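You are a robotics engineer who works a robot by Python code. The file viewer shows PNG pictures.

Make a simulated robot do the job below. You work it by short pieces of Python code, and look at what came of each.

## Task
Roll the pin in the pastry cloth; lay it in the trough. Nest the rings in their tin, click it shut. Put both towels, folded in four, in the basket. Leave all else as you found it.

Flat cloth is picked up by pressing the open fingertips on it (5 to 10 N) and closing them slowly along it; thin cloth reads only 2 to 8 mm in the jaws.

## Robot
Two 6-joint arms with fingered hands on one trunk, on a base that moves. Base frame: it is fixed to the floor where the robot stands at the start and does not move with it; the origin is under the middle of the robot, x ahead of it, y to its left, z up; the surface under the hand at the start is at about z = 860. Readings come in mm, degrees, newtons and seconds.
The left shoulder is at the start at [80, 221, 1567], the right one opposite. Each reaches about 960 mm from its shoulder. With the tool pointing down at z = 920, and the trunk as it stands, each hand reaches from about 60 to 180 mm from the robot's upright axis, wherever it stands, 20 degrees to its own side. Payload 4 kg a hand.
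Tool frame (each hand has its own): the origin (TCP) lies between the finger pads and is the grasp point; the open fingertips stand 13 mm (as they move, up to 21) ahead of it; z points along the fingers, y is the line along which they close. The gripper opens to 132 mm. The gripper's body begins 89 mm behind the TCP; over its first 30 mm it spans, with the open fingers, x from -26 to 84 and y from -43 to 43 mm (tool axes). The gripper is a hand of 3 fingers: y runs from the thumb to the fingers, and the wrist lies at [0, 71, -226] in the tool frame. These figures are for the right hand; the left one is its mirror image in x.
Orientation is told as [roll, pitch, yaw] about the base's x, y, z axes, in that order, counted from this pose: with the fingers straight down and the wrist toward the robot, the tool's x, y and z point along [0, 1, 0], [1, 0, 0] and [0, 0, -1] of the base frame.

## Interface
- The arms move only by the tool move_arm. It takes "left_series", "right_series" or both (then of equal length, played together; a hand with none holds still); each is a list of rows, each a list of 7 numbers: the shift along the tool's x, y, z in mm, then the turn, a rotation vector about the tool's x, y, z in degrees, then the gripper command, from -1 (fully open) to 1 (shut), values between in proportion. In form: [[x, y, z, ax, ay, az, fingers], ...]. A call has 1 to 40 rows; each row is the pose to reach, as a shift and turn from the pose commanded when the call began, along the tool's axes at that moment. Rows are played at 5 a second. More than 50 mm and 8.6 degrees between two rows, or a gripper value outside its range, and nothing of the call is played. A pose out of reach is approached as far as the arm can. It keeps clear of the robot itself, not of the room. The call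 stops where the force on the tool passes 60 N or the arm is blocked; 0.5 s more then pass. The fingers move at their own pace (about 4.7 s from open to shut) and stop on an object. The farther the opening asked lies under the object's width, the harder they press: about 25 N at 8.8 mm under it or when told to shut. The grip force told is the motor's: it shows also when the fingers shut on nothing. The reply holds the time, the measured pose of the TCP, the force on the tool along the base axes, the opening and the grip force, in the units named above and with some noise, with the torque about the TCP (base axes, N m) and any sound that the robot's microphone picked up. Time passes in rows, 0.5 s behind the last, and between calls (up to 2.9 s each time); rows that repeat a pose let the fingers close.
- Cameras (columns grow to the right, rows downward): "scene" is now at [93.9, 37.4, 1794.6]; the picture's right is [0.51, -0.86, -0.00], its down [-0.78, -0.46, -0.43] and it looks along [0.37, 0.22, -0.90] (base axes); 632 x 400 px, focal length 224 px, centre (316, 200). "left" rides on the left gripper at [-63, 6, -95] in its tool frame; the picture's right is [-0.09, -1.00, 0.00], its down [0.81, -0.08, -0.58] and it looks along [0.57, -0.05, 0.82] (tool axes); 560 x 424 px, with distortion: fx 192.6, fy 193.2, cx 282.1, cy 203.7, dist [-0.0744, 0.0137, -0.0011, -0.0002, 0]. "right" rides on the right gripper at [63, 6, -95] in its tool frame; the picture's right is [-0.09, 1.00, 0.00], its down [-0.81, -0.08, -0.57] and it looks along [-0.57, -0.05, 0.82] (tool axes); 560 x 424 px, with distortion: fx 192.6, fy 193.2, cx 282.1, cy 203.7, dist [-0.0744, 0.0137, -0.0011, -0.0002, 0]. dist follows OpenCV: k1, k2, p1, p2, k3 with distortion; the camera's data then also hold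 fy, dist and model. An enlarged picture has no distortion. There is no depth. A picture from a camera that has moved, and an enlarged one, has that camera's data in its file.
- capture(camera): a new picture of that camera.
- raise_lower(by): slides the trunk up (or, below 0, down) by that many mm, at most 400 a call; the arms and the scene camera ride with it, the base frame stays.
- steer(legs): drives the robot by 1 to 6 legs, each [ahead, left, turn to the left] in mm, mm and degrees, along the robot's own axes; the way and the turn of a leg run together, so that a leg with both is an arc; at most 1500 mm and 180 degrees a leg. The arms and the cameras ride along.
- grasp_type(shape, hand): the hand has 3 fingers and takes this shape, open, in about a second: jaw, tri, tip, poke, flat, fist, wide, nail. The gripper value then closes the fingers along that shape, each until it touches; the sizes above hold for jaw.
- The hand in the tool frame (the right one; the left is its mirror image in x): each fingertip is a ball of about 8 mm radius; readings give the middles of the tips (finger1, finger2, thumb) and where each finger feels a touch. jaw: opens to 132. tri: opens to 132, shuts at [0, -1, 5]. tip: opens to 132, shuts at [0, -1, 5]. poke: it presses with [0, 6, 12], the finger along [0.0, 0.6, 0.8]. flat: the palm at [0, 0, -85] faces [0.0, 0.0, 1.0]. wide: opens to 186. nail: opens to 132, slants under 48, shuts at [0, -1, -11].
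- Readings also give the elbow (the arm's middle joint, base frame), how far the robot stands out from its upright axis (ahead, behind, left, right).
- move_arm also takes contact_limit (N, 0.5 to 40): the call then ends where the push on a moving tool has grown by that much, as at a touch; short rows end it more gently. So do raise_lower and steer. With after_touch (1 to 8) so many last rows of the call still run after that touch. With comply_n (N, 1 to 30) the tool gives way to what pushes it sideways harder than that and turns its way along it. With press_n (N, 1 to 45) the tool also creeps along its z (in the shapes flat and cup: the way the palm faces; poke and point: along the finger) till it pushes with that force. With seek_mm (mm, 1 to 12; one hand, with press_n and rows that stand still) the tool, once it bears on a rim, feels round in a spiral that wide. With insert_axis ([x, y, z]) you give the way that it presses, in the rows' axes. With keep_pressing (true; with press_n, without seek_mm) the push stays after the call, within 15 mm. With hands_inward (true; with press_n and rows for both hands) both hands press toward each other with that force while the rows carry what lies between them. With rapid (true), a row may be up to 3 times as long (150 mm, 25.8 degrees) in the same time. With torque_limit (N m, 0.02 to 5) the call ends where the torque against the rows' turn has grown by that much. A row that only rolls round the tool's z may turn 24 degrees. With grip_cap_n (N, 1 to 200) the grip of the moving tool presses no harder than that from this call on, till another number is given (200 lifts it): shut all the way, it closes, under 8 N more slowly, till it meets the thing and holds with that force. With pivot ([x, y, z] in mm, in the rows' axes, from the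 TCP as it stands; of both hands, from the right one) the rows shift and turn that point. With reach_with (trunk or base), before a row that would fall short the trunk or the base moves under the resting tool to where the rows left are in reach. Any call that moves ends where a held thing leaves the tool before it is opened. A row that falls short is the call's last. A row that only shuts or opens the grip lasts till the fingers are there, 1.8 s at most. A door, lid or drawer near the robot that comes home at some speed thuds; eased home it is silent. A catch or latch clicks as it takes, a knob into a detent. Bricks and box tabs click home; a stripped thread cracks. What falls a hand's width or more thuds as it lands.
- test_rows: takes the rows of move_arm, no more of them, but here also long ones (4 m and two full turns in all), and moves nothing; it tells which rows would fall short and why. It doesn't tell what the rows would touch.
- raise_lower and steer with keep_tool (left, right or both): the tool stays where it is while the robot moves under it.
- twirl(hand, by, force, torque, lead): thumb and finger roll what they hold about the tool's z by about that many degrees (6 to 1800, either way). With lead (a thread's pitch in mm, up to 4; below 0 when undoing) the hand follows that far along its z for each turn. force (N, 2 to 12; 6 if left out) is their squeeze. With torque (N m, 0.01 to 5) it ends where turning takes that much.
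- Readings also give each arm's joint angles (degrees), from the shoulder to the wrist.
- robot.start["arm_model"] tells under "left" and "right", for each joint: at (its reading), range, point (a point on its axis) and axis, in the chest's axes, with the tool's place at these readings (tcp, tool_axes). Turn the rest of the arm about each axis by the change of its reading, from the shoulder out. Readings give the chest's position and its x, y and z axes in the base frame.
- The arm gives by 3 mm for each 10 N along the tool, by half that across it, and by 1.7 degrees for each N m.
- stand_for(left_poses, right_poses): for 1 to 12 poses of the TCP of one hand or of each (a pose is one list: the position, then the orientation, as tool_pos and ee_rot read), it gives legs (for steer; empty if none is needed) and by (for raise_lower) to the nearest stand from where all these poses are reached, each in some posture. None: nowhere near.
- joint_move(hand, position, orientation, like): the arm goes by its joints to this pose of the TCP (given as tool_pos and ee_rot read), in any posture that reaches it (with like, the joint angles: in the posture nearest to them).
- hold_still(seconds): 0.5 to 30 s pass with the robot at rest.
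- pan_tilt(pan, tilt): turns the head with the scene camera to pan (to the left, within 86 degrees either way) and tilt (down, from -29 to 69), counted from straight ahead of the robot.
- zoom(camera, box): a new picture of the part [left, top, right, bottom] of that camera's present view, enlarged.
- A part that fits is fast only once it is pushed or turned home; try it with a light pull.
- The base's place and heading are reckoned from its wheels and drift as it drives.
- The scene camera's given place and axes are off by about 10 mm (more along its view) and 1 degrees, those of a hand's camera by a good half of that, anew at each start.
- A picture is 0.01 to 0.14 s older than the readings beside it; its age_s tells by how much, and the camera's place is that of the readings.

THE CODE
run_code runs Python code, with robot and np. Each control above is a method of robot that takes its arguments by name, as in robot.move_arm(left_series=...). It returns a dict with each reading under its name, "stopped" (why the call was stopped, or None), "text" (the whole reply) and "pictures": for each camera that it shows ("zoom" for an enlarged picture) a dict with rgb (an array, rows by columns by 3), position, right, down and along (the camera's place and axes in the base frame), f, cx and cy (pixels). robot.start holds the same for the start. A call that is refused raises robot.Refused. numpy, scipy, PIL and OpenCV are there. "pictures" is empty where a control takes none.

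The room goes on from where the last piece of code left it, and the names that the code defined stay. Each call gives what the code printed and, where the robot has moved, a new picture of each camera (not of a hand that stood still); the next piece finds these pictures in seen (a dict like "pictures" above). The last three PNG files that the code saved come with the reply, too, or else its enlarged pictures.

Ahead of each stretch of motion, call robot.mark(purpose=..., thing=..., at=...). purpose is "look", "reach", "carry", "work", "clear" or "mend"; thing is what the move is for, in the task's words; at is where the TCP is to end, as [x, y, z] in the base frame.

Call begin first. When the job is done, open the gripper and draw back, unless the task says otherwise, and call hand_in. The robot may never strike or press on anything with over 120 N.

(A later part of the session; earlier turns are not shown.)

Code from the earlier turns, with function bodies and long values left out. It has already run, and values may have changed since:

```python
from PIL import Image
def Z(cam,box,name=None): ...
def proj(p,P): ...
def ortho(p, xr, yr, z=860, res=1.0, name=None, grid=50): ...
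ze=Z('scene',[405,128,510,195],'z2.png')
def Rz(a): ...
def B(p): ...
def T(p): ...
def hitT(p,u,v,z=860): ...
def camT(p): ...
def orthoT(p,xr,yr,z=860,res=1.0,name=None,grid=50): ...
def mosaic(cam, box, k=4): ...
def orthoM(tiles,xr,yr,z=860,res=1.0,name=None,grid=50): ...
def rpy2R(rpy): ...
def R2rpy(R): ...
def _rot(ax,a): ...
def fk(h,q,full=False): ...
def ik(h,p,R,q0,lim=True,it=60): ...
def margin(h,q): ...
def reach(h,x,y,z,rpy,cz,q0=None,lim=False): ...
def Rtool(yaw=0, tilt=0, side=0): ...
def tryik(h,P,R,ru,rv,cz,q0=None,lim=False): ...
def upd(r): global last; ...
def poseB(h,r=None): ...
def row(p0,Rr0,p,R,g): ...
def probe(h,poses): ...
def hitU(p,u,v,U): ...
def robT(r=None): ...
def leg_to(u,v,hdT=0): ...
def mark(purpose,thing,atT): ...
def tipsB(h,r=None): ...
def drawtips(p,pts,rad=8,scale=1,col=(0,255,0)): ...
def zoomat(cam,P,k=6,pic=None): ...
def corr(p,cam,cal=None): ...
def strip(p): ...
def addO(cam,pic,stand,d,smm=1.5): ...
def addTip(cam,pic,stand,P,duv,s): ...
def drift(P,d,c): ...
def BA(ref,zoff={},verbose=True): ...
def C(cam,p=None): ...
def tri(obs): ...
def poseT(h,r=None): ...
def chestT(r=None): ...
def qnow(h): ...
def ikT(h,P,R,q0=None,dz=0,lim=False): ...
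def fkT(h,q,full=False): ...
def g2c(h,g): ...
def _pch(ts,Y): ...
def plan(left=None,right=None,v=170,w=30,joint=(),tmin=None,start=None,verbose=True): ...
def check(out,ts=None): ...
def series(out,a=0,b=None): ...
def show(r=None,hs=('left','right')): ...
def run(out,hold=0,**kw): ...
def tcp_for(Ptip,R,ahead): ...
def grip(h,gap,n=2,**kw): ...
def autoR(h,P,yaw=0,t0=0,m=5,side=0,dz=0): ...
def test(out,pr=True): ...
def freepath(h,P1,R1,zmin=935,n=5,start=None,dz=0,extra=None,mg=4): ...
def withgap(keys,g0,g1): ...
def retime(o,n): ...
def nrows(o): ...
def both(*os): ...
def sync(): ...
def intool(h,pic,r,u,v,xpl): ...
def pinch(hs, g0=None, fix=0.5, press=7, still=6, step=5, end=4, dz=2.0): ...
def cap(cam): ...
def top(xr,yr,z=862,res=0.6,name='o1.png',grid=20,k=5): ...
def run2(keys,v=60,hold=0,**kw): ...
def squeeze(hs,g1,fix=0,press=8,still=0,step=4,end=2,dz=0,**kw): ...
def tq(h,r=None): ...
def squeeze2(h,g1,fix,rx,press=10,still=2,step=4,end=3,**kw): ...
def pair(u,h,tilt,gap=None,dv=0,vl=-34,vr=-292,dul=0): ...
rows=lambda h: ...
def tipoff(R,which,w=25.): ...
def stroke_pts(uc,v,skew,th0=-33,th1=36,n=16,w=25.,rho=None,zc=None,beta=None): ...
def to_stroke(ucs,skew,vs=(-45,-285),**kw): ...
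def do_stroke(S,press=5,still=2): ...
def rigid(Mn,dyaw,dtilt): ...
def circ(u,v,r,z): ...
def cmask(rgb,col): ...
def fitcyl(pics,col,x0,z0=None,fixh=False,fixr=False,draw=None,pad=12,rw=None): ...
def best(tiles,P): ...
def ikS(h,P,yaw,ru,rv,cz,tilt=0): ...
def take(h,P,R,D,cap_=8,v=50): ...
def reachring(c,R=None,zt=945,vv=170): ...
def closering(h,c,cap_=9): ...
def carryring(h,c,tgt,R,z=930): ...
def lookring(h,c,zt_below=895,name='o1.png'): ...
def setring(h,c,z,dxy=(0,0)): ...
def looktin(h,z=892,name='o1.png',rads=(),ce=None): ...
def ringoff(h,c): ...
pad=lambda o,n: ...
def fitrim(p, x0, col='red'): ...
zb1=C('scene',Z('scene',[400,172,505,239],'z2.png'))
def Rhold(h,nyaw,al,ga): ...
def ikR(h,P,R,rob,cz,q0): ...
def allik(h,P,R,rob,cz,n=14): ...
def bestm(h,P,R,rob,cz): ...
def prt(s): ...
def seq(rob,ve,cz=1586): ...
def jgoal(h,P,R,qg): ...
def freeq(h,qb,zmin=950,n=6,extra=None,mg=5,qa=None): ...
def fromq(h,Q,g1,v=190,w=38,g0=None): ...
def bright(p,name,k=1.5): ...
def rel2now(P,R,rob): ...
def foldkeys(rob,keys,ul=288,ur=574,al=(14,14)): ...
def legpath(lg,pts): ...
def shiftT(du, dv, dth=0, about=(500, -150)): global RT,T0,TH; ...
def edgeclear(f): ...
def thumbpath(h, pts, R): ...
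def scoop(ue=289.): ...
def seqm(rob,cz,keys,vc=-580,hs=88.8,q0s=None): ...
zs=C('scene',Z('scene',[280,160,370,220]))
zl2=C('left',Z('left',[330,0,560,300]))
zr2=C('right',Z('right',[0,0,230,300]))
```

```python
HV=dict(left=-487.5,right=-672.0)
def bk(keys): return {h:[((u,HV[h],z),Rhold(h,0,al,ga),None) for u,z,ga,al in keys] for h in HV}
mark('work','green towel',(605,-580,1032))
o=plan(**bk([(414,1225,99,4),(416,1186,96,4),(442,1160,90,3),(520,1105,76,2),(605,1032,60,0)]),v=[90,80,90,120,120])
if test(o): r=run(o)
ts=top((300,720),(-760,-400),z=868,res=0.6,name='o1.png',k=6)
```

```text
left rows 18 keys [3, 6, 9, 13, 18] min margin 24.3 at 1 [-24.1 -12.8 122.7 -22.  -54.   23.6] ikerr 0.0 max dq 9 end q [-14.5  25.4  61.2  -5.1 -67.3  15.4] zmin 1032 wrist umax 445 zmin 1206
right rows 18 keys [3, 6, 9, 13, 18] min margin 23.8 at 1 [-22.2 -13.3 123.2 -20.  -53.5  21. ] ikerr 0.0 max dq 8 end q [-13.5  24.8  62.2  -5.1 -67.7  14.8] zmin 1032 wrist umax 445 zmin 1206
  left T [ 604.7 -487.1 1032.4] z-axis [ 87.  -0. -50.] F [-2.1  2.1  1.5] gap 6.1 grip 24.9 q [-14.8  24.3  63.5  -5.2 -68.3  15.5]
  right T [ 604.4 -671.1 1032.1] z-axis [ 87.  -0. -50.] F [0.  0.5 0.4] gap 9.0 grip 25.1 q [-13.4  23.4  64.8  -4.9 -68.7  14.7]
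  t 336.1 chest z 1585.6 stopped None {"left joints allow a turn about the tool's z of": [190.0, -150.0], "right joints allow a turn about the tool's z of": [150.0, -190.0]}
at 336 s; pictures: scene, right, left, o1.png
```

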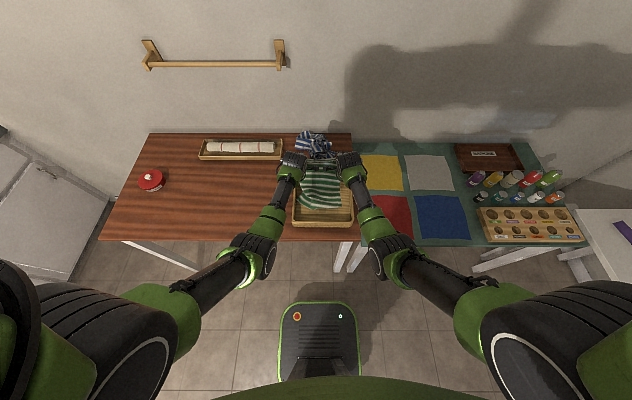

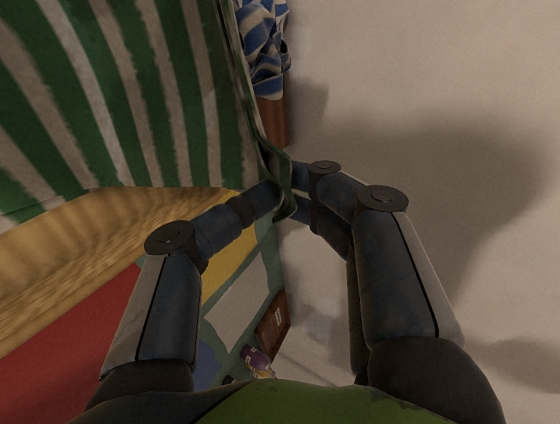

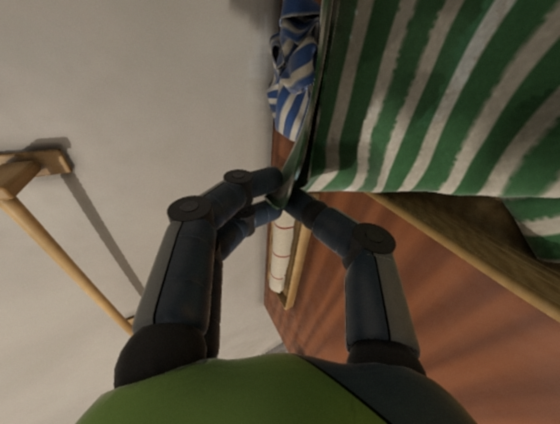

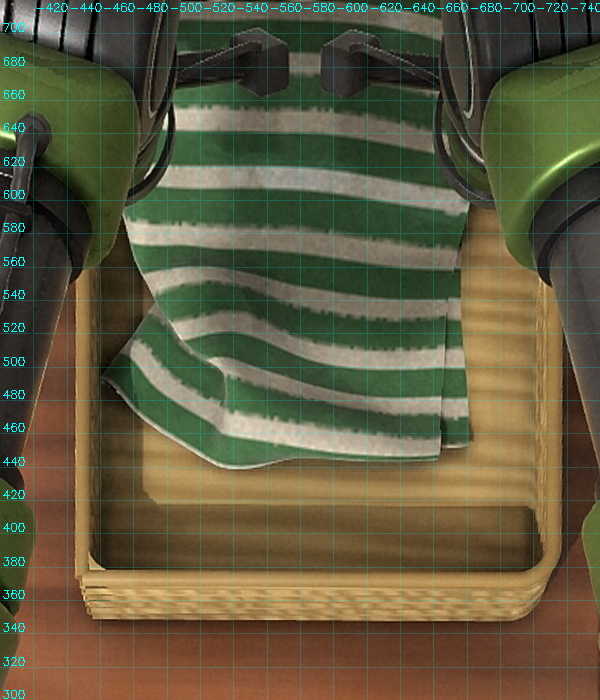

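```python
mark('mend','green towel',(372,-580,1228))
HV=dict(left=-490.5,right=-675.5)
o=plan(**bk([(545,1115,64,0),(465,1200,70,1),(372,1228,74,2)]),v=[130,130,90])
if test(o): r=run(o,hold=2)
ts=top((300,720),(-760,-400),z=890,res=0.6,name='o1.png',k=6)
```

```text
left rows 15 keys [4, 9, 15] min margin 14.2 at 15 [-27.6 -11.  132.8 -13.4 -90.1  21.8] ikerr 0.0 max dq 9 end q [-27.6 -11.  132.8 -13.4 -90.1  21.8] zmin 1032 wrist umax 445 zmin 1207
right rows 15 keys [4, 9, 15] min margin 13.2 at 15 [-24.8 -12.2 133.8 -12.4 -89.7  19.8] ikerr 0.0 max dq 9 end q [-24.8 -12.2 133.8 -12.4 -89.7  19.8] zmin 1032 wrist umax 445 zmin 1206
  left T [ 371.5 -490.3 1227.4] z-axis [ 96.  -4. -28.] F [-0.9  2.3  1.7] gap 6.1 grip 24.5 q [-28.1 -11.1 132.9 -13.6 -90.3  22. ]
  right T [ 371.6 -675.5 1227.8] z-axis [ 96.   3. -27.] F [-0.1 -0.2  0.6] gap 9.0 grip 24.7 q [-24.8 -12.6 134.2 -12.6 -89.4  19.9]
  t 340.6 chest z 1585.6 stopped None {'left_mean force': [-1.99, 2.04, 1.72], 'right_mean force': [-0.09, 0.16, 0.51], "left joints allow a turn about the tool's z of": [210.0, -120.0], "right joints allow a turn about the tool's z of": [130.0, -200.0]}
at 341 s; pictures: scene, right, left, o1.png
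```

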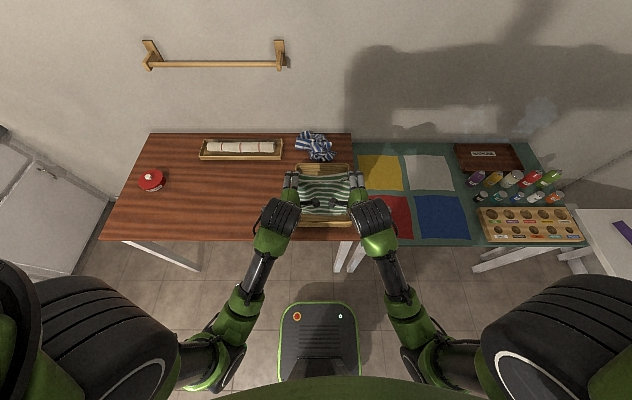

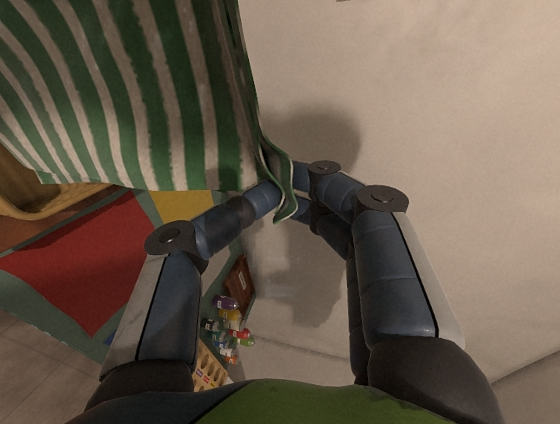

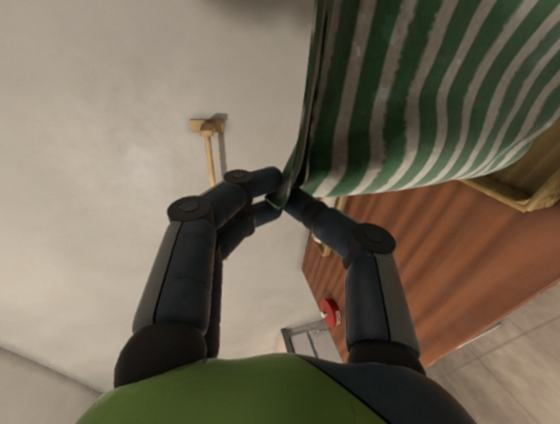

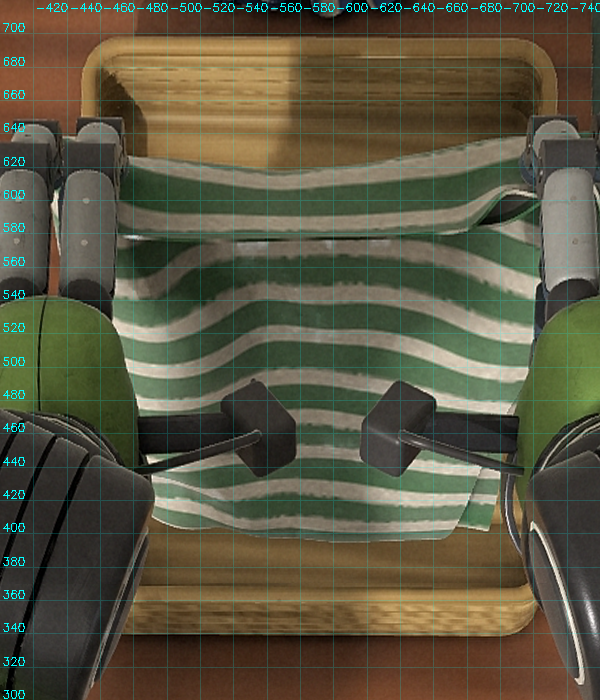

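```python
zl2=C('left',Z('left',[440,80,560,220]));bright(zl2,'z1.png',1.6)
zr2=C('right',Z('right',[0,100,120,230]));bright(zr2,'z2.png',2.0)
zs=C('scene',Z('scene',[290,185,360,230]));bright(zs,'z3.png',1.3)
```

```text
at 341 s; pictures: z1.png, z2.png, z3.png
```

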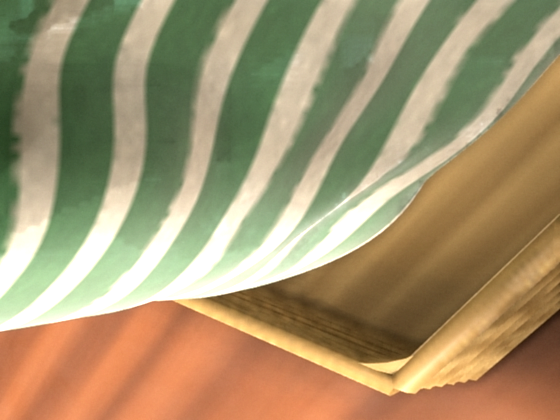

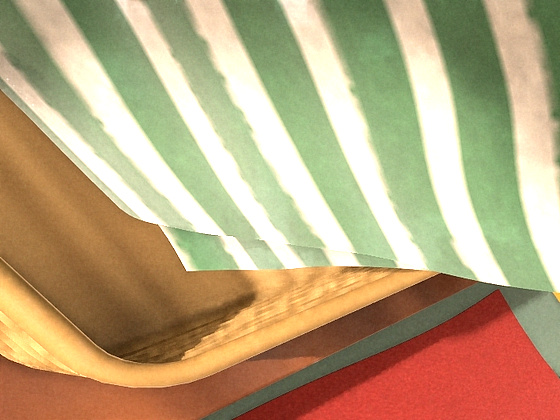

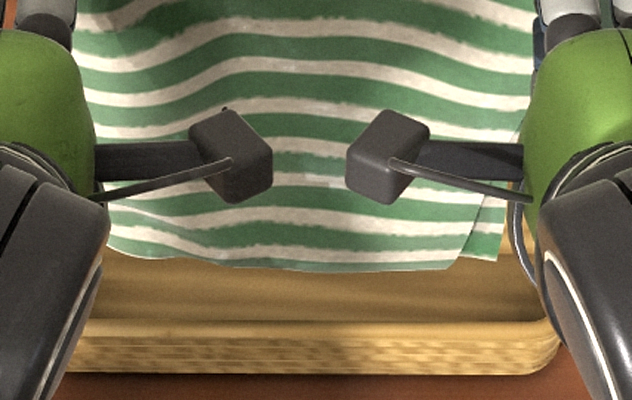

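```python
print(tri([(zr2,187,270),(zs,497,261)]),tri([(zr2,143,221),(zs,448,268)]))
print('left',tri([(zl2,422,183),(zs,135,257)]))
for px in[(422,183),(400,215),(350,250),(250,285),(560,55),(480,135)]:
    print(px,[hitT(zl2,*px,z).round() for z in(870,890,910,950)])
zl3=C('left',Z('left',[490,110,560,180]));bright(zl3,'z1.png',1.3)
zs3=C('scene',Z('scene',[295,200,325,220]));bright(zs3,'z3.png',1.3)
```

```text
[ 377.1 -686.2  941.2] [ 380.  -666.4  929.2]
left [ 393.8 -518.8  907.9]
(422, 183) [array([ 406., -528.,  870.]), array([ 399., -529.,  890.]), array([ 392., -531.,  910.]), array([ 379., -533.,  950.])]
(400, 215) [array([ 405., -514.,  870.]), array([ 398., -516.,  890.]), array([ 391., -518.,  910.]), array([ 378., -522.,  950.])]
(350, 250) [array([ 410., -495.,  870.]), array([ 403., -498.,  890.]), array([ 396., -501.,  910.]), array([ 382., -507.,  950.])]
(250, 285) [array([ 435., -466.,  870.]), array([ 426., -470.,  890.]), array([ 418., -475.,  910.]), array([ 402., -484.,  950.])]
(560, 55) [array([ 399., -577.,  870.]), array([ 393., -576.,  890.]), array([ 386., -575.,  910.]), array([ 373., -573.,  950.])]
(480, 135) [array([ 402., -548.,  870.]), array([ 395., -549.,  890.]), array([ 388., -549.,  910.]), array([ 375., -550.,  950.])]
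at 341 s; pictures: z1.png, z3.png
```

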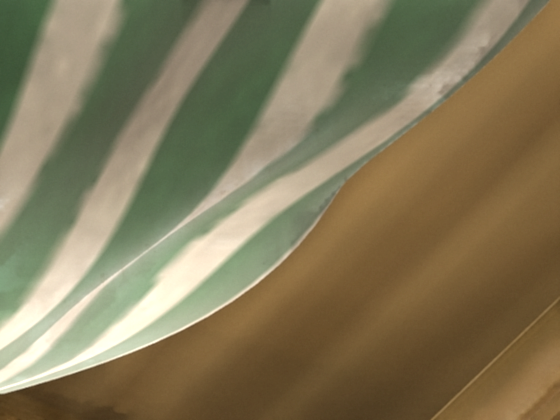

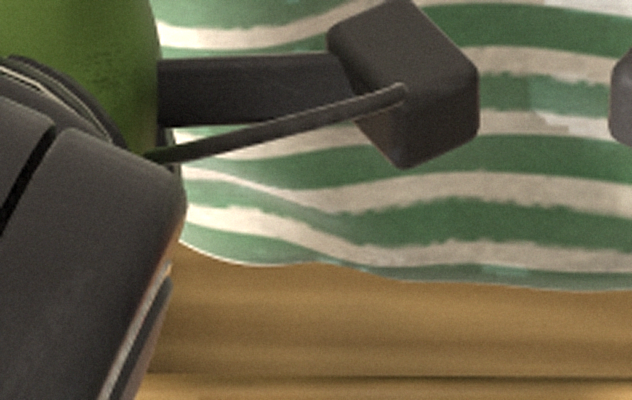

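```python
mark('work','green towel',(640,-583,1045))
o=plan(**bk([(378,1198,73,2),(412,1172,72,1),(475,1145,69,0),(560,1100,64,0),(640,1045,58,0)]),v=[80,100,130,140,120])
if test(o): r=run(o)
ts=top((300,720),(-760,-400),z=868,res=0.6,name='o1.png',k=6)
```

```text
left rows 17 keys [2, 5, 8, 12, 17] min margin 16.2 at 1 [-27.  -11.2 130.8 -12.8 -88.4  21.8] ikerr 0.0 max dq 9 end q [-13.8  33.4  51.1  -4.4 -67.1  14.7] zmin 1045 wrist umax 486 zmin 1225
right rows 17 keys [2, 5, 8, 12, 17] min margin 15.2 at 1 [-24.5 -12.3 131.8 -12.2 -88.   20. ] ikerr 0.0 max dq 8 end q [-12.1  32.3  53.   -4.2 -67.9  13.3] zmin 1045 wrist umax 486 zmin 1224
  left T [ 640.6 -489.5 1046.6] z-axis [ 85.   1. -53.] F [-1.6  1.9  1.5] gap 6.1 grip 25.0 q [-14.2  32.   54.3  -4.9 -68.7  15.4]
  right T [ 639.9 -674.1 1044.9] z-axis [ 85.  -0. -53.] F [-0.7  0.5  0.2] gap 8.6 grip 25.5 q [-12.2  30.9  56.1  -4.3 -69.3  13.4]
  t 345.2 chest z 1585.5 stopped None {"left joints allow a turn about the tool's z of": [190.0, -150.0], "right joints allow a turn about the tool's z of": [150.0, -180.0]}
at 345 s; pictures: scene, right, left, o1.png
```

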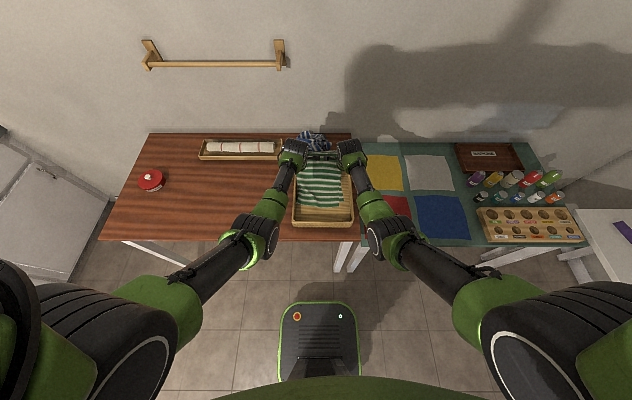

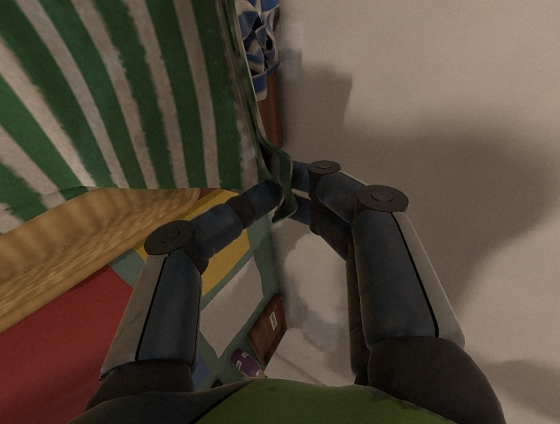

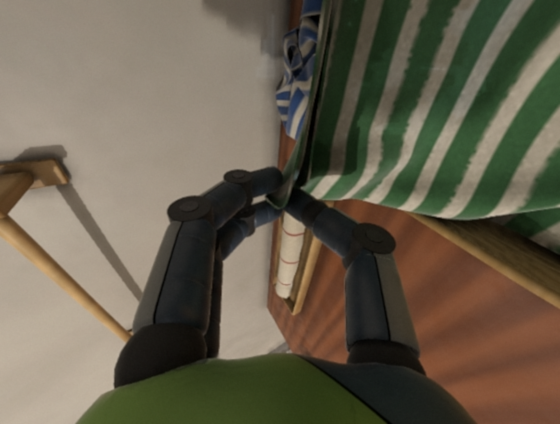

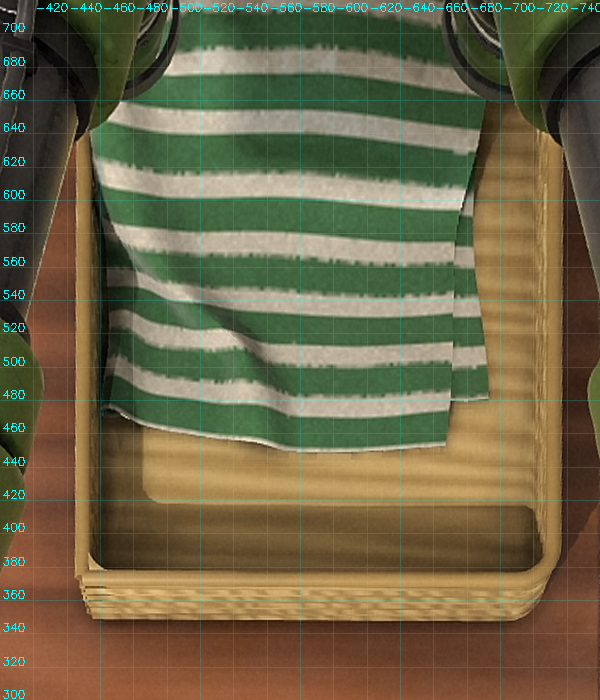

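```python
mark('work','green towel',(486,-589,893))
ks=[(603,1012,52,-4),(550,957,42,-7),(506,910,31,-7),(486,893,26,-7)]
o=plan(**{h:[((u,HV[h]+dv,z),Rhold(h,0,0,ga),None) for u,z,ga,dv in ks] for h in HV},v=[90,110,100,60])
if test(o): r=run(o)
ts=top((300,720),(-760,-400),z=876,res=0.6,name='o1.png',k=6)
```

```text
left rows 14 keys [3, 7, 11, 14] min margin 31.5 at 14 [-15.5  33.7  33.5   3.8 -80.7  14.2] ikerr 0.0 max dq 3 end q [-15.5  33.7  33.5   3.8 -80.7  14.2] zmin 893 wrist umax 486 zmin 1127
right rows 14 keys [3, 7, 11, 14] min margin 31.9 at 14 [-12.2  30.8  38.6   2.9 -83.1  11.8] ikerr 0.0 max dq 3 end q [-12.2  30.8  38.6   2.9 -83.1  11.8] zmin 893 wrist umax 486 zmin 1127
  left T [ 487.2 -497.1  892.1] z-axis [ 44.  -0. -90.] F [0.3 0.5 1.7] gap 5.8 grip 25.2 q [-15.7  32.9  35.1   3.6 -81.2  14.4]
  right T [ 486.2 -682.9  892. ] z-axis [ 44.   0. -90.] F [ 0.1  0.4 -0.2] gap 8.3 grip 24.8 q [-12.   29.6  40.7   3.  -83.7  11.4]
  t 348.9 chest z 1585.6 stopped None {"left joints allow a turn about the tool's z of": [190.0, -150.0], "right joints allow a turn about the tool's z of": [150.0, -180.0]}
at 349 s; pictures: scene, right, left, o1.png
```

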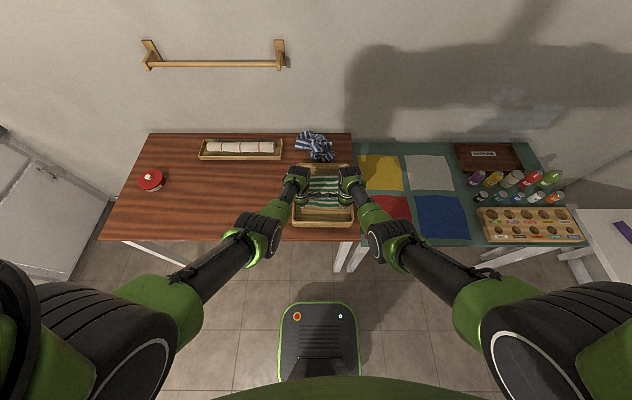

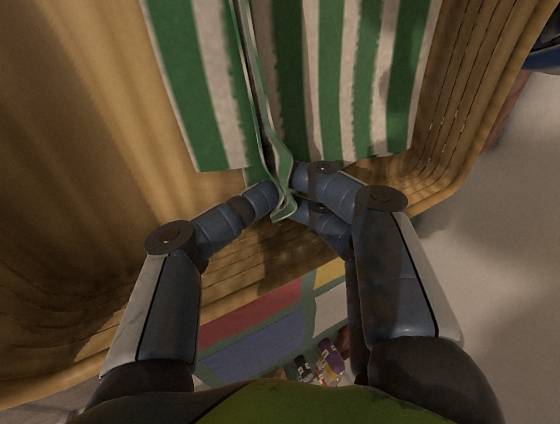

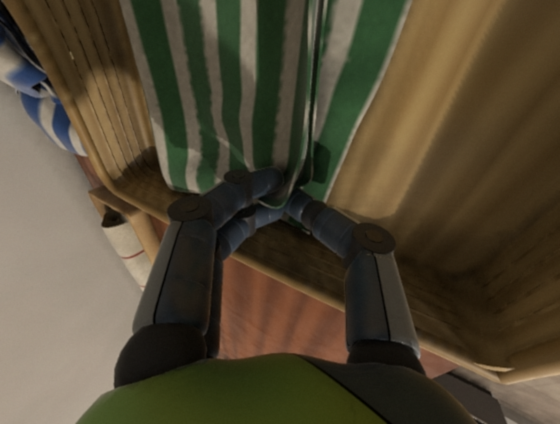

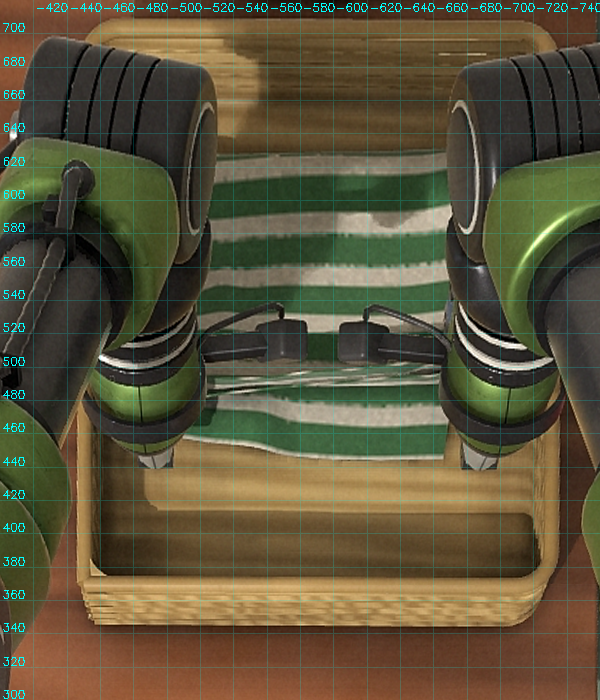

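```python
mark('clear','green towel',(425,-589,975))
K={}
for h in HV:
    P=np.array([486,HV[h]-7,893.]);R=Rhold(h,0,0,26)
    K[h]=[(P+[-9,0,0],R,0),(P+[-18,0,5],R,24),(P+[-31,0,14],R,44),(P+[-55,0,82],Rhold(h,0,0,30),50)]
o=plan(**K,v=[40,40,40,110])
if test(o): r=run(o)
ts=top((300,720),(-760,-400),z=880,res=0.6,name='o1.png',k=6)
```

```text
left rows 15 keys [2, 7, 11, 15] min margin 13.5 at 15 [ -17.8   14.2   77.8    3.1 -101.5   17.9] ikerr 0.0 max dq 9 end q [ -17.8   14.2   77.8    3.1 -101.5   17.9] zmin 892 wrist umax 451 zmin 1126
right rows 15 keys [2, 7, 11, 15] min margin 12.7 at 15 [ -14.1   12.7   80.     2.4 -102.3   14.7] ikerr 0.0 max dq 9 end q [ -14.1   12.7   80.     2.4 -102.3   14.7] zmin 892 wrist umax 450 zmin 1126
  left T [ 430.3 -497.7  974.6] z-axis [ 50.  -0. -87.] F [-0.8  1.1  0.2] gap 49.3 grip 0.1 q [ -18.1   13.8   78.6    3.2 -101.9   18.2]
  right T [ 431.2 -682.7  975.1] z-axis [ 50.  -0. -87.] F [ 0.   0.1 -0.8] gap 50.2 grip 0.0 q [ -14.    12.3   80.7    2.3 -102.9   14.4]
  t 352.6 chest z 1585.5 stopped None {"left joints allow a turn about the tool's z of": [190.0, -140.0], "right joints allow a turn about the tool's z of": [150.0, -180.0]}
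at 353 s; pictures: scene, right, left, o1.png
```

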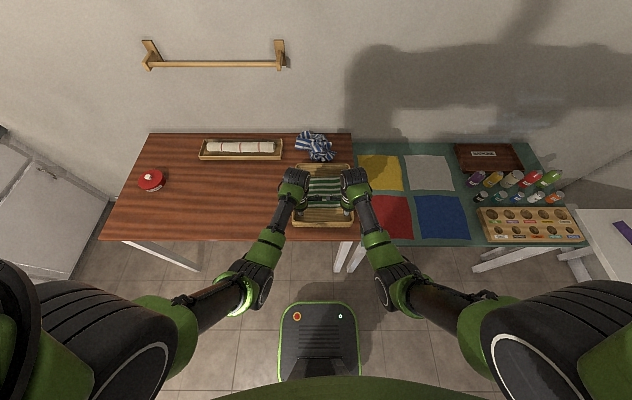

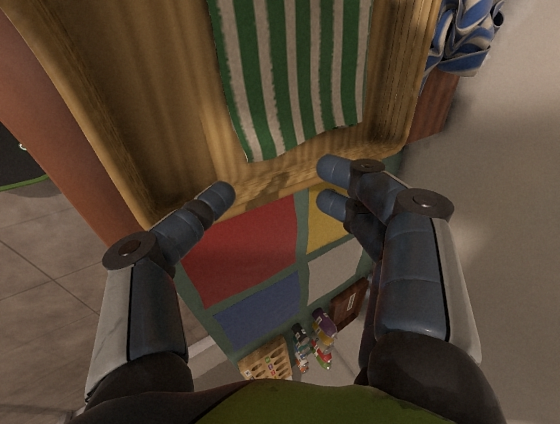

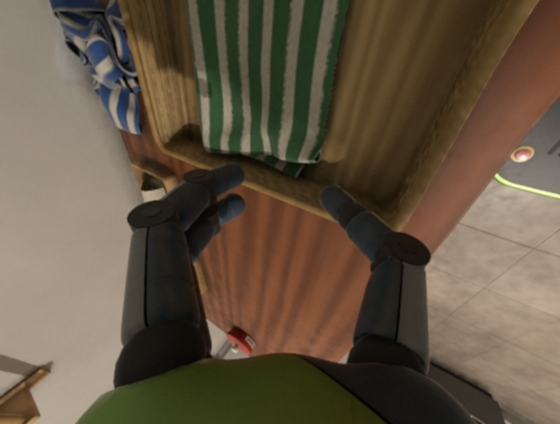

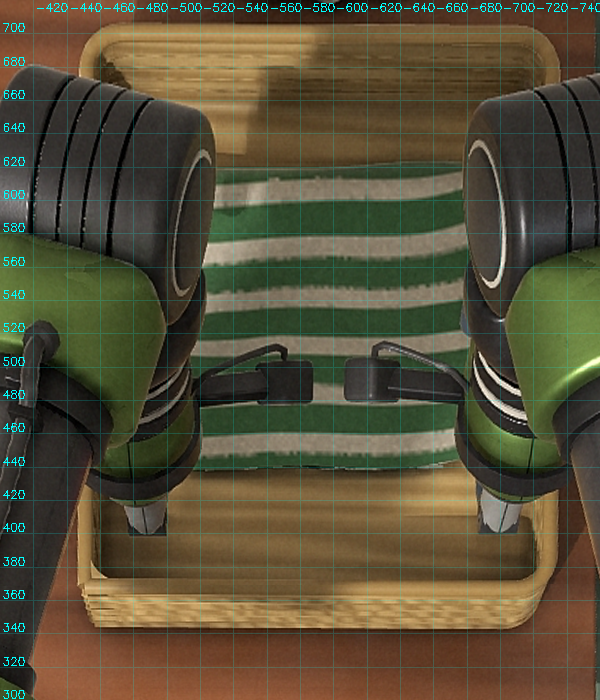

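```python
zb=C('scene',Z('scene',[288,126,346,166]));Image.fromarray(np.clip(zb['rgb']*1.5,0,255).astype(np.uint8)).resize((1264,800),Image.LANCZOS).save('z1.png')
zl2=C('left',Z('left',[30,0,190,150]));bright(zl2,'z2.png',1.7)
zr2=C('right',Z('right',[400,0,530,100]));bright(zr2,'z3.png',1.9)
print(zb['rgb'].shape,zl2['rgb'].shape,zr2['rgb'].shape)
```

```text
(400, 632, 3) (420, 560, 3) (420, 560, 3)
at 353 s; pictures: z1.png, z2.png, z3.png
```

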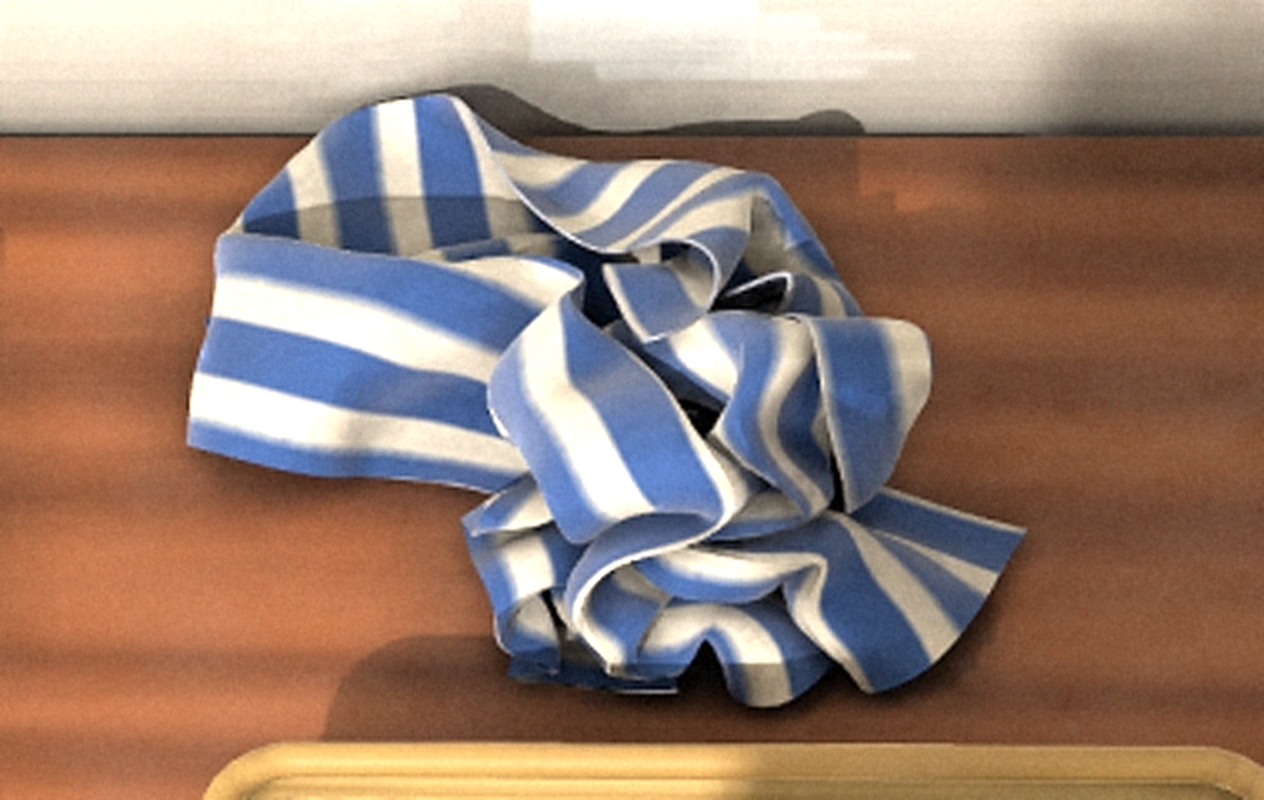

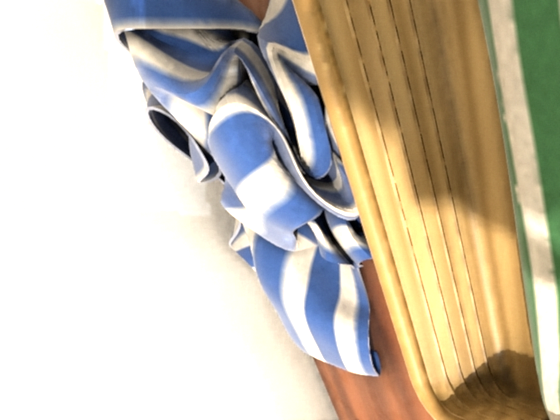

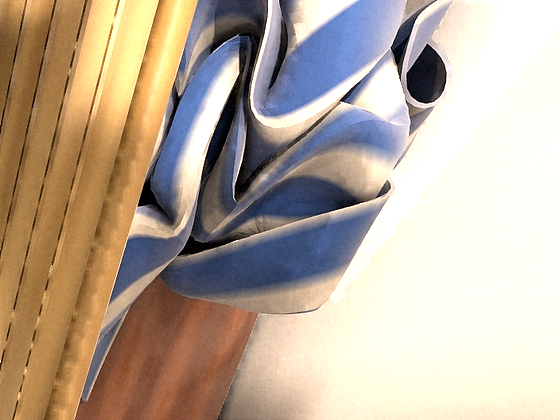

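```python
def sv(p,name,k=1.5,sc=2):
    im=Image.fromarray(np.clip(p['rgb']*k,0,255).astype(np.uint8));im.resize((im.width*sc,im.height*sc),Image.LANCZOS).save(name)
sv(zb1,'z1.png',1.4);sv(ze,'z2.png',1.4)
print(T(zb1['position']),T(ze['position']))
zl3=C('left',Z('left',[85,75,165,145]));sv(zl3,'z3.png',1.5)
```

```text
[ 314.7   70.8 1822.9] [ 102.1  -10.6 1794.6]
at 353 s; pictures: z1.png, z2.png, z3.png
```

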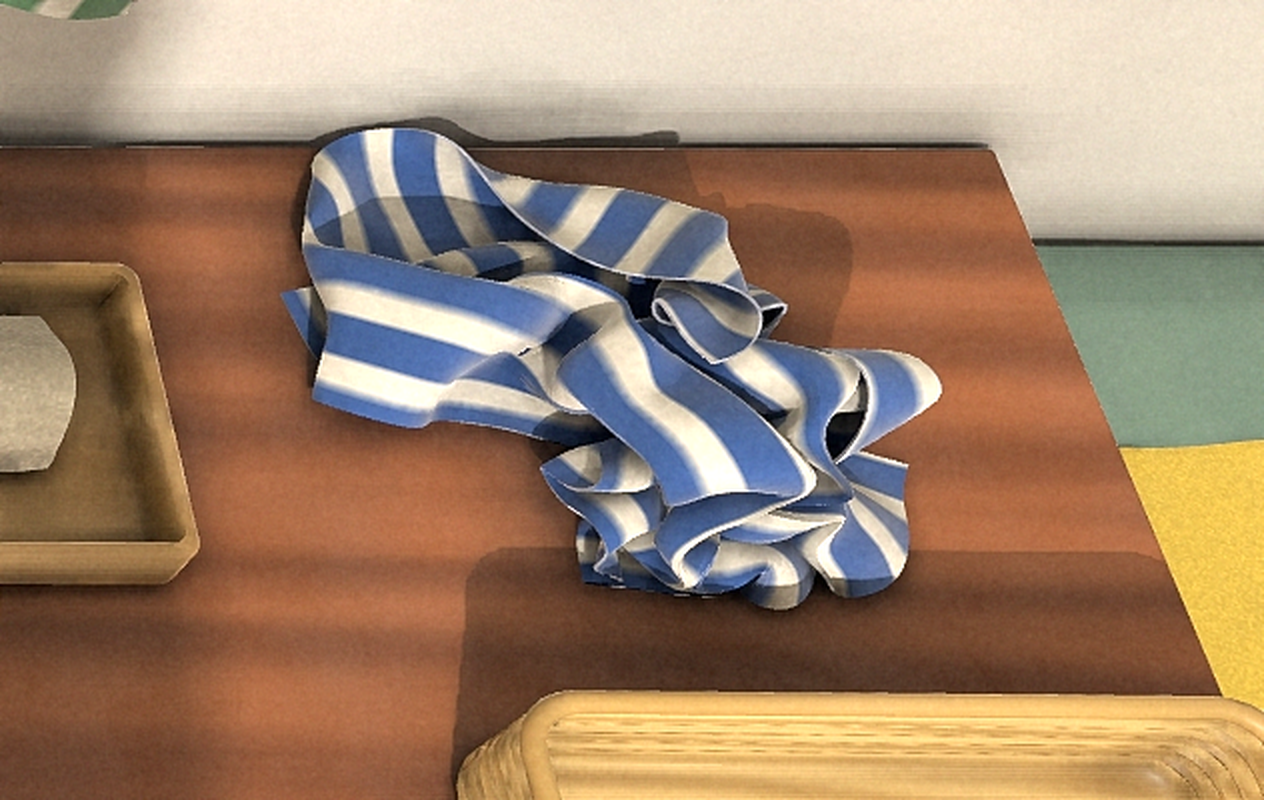

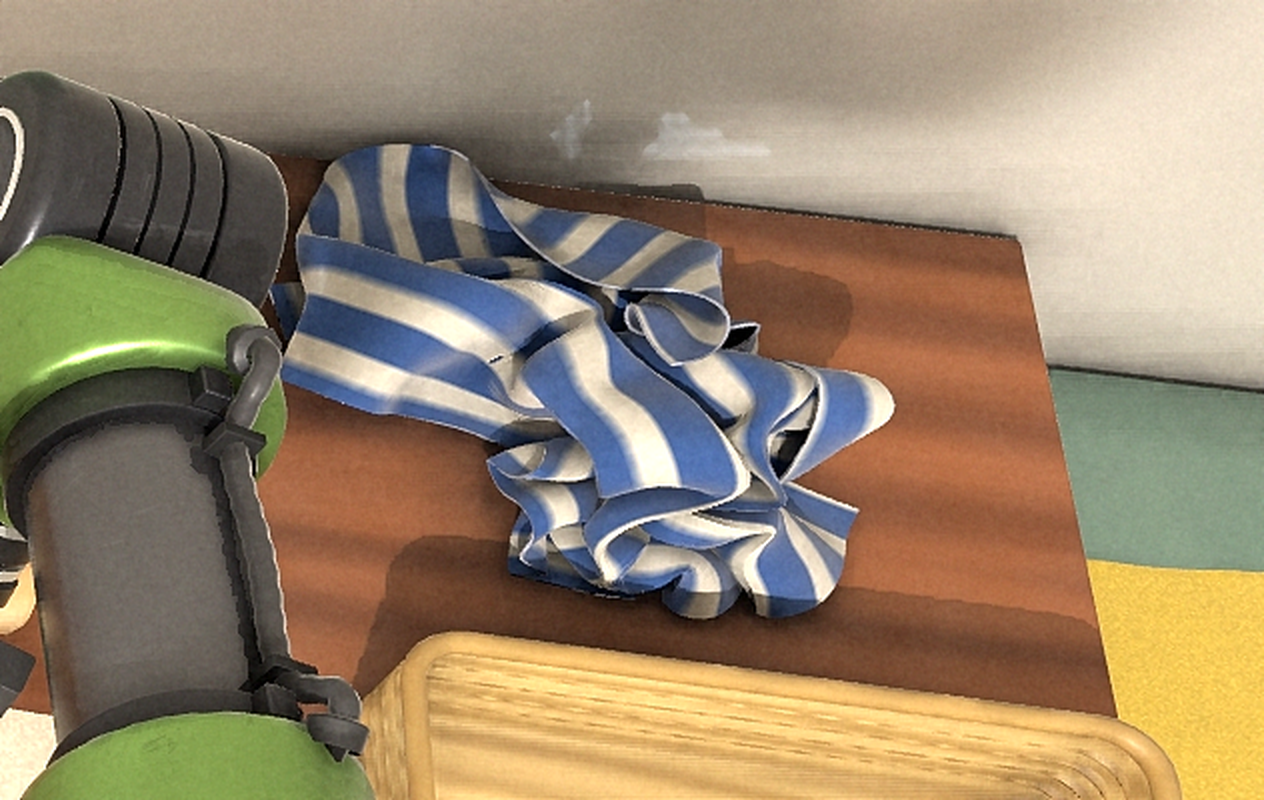

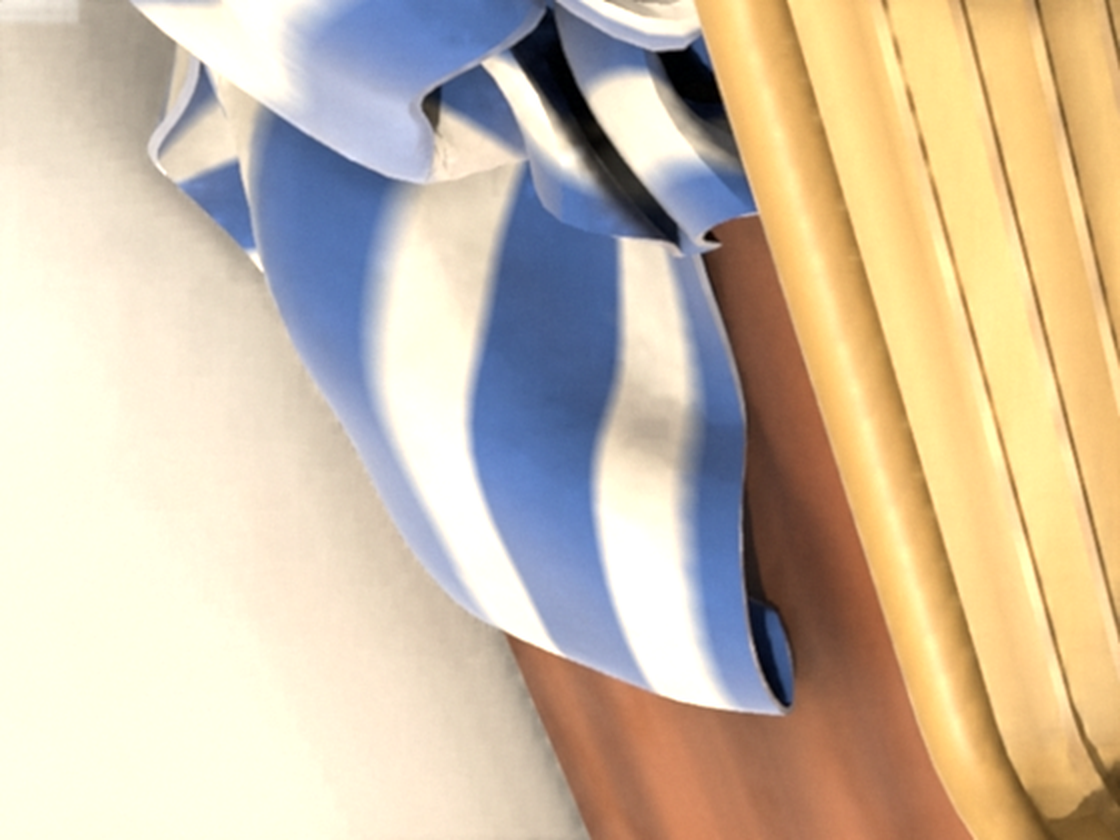

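```python
zl4=C('left',Z('left',[60,20,130,90]));sv(zl4,'z1.png',1.4)
zr4=C('right',Z('right',[460,0,530,50]));sv(zr4,'z2.png',1.6)
zb4=C('scene',Z('scene',[308,132,336,152]));sv(zb4,'z3.png',1.4)
def tri2(obs):
    X=tri(obs);return X.round(1),[np.round(proj(p,B(X))[0]-[u,v],1).tolist() for p,u,v in obs]
print('C',tri2([(zb,325,171),(zb1,356,180),(ze,335,182.5)]))
print('C+l',tri2([(zb,325,171),(zb1,356,180),(ze,335,182.5),(zl2,197,180)]))
print('B',tri2([(zb,512.5,264),(zb1,454,233),(ze,428.5,255)]))
print('A',tri2([(zb1,141.5,146.5),(ze,136,143)]),hitT(zb1,141.5,146.5,862))
print('fold',tri2([(zb,95,221.5),(zb1,157.5,199),(zl3,393,357)]))
```

```text
C (array([ 794.3, -567.5,  944.6]), [[1.6, -12.3], [11.1, -3.9], [-14.8, 11.5]])
C+l (array([ 796.8, -566.7,  937.7]), [[0.0, -6.6], [3.9, -2.4], [-21.3, 13.9], [-31.0, -22.0]])
B (array([ 778.1, -668.6,  889.9]), [[1.1, -11.0], [11.2, -4.7], [-14.4, 11.4]])
A (array([ 841.7, -433.8,  914.8]), [[13.9, -5.3], [-14.0, 4.6]]) [ 867.2 -450.5  862. ]
fold (array([ 812.7, -442.8,  871.8]), [[6.9, 5.7], [-5.0, 0.5], [-13.7, 2.4]])
at 353 s; pictures: z1.png, z2.png, z3.png
```

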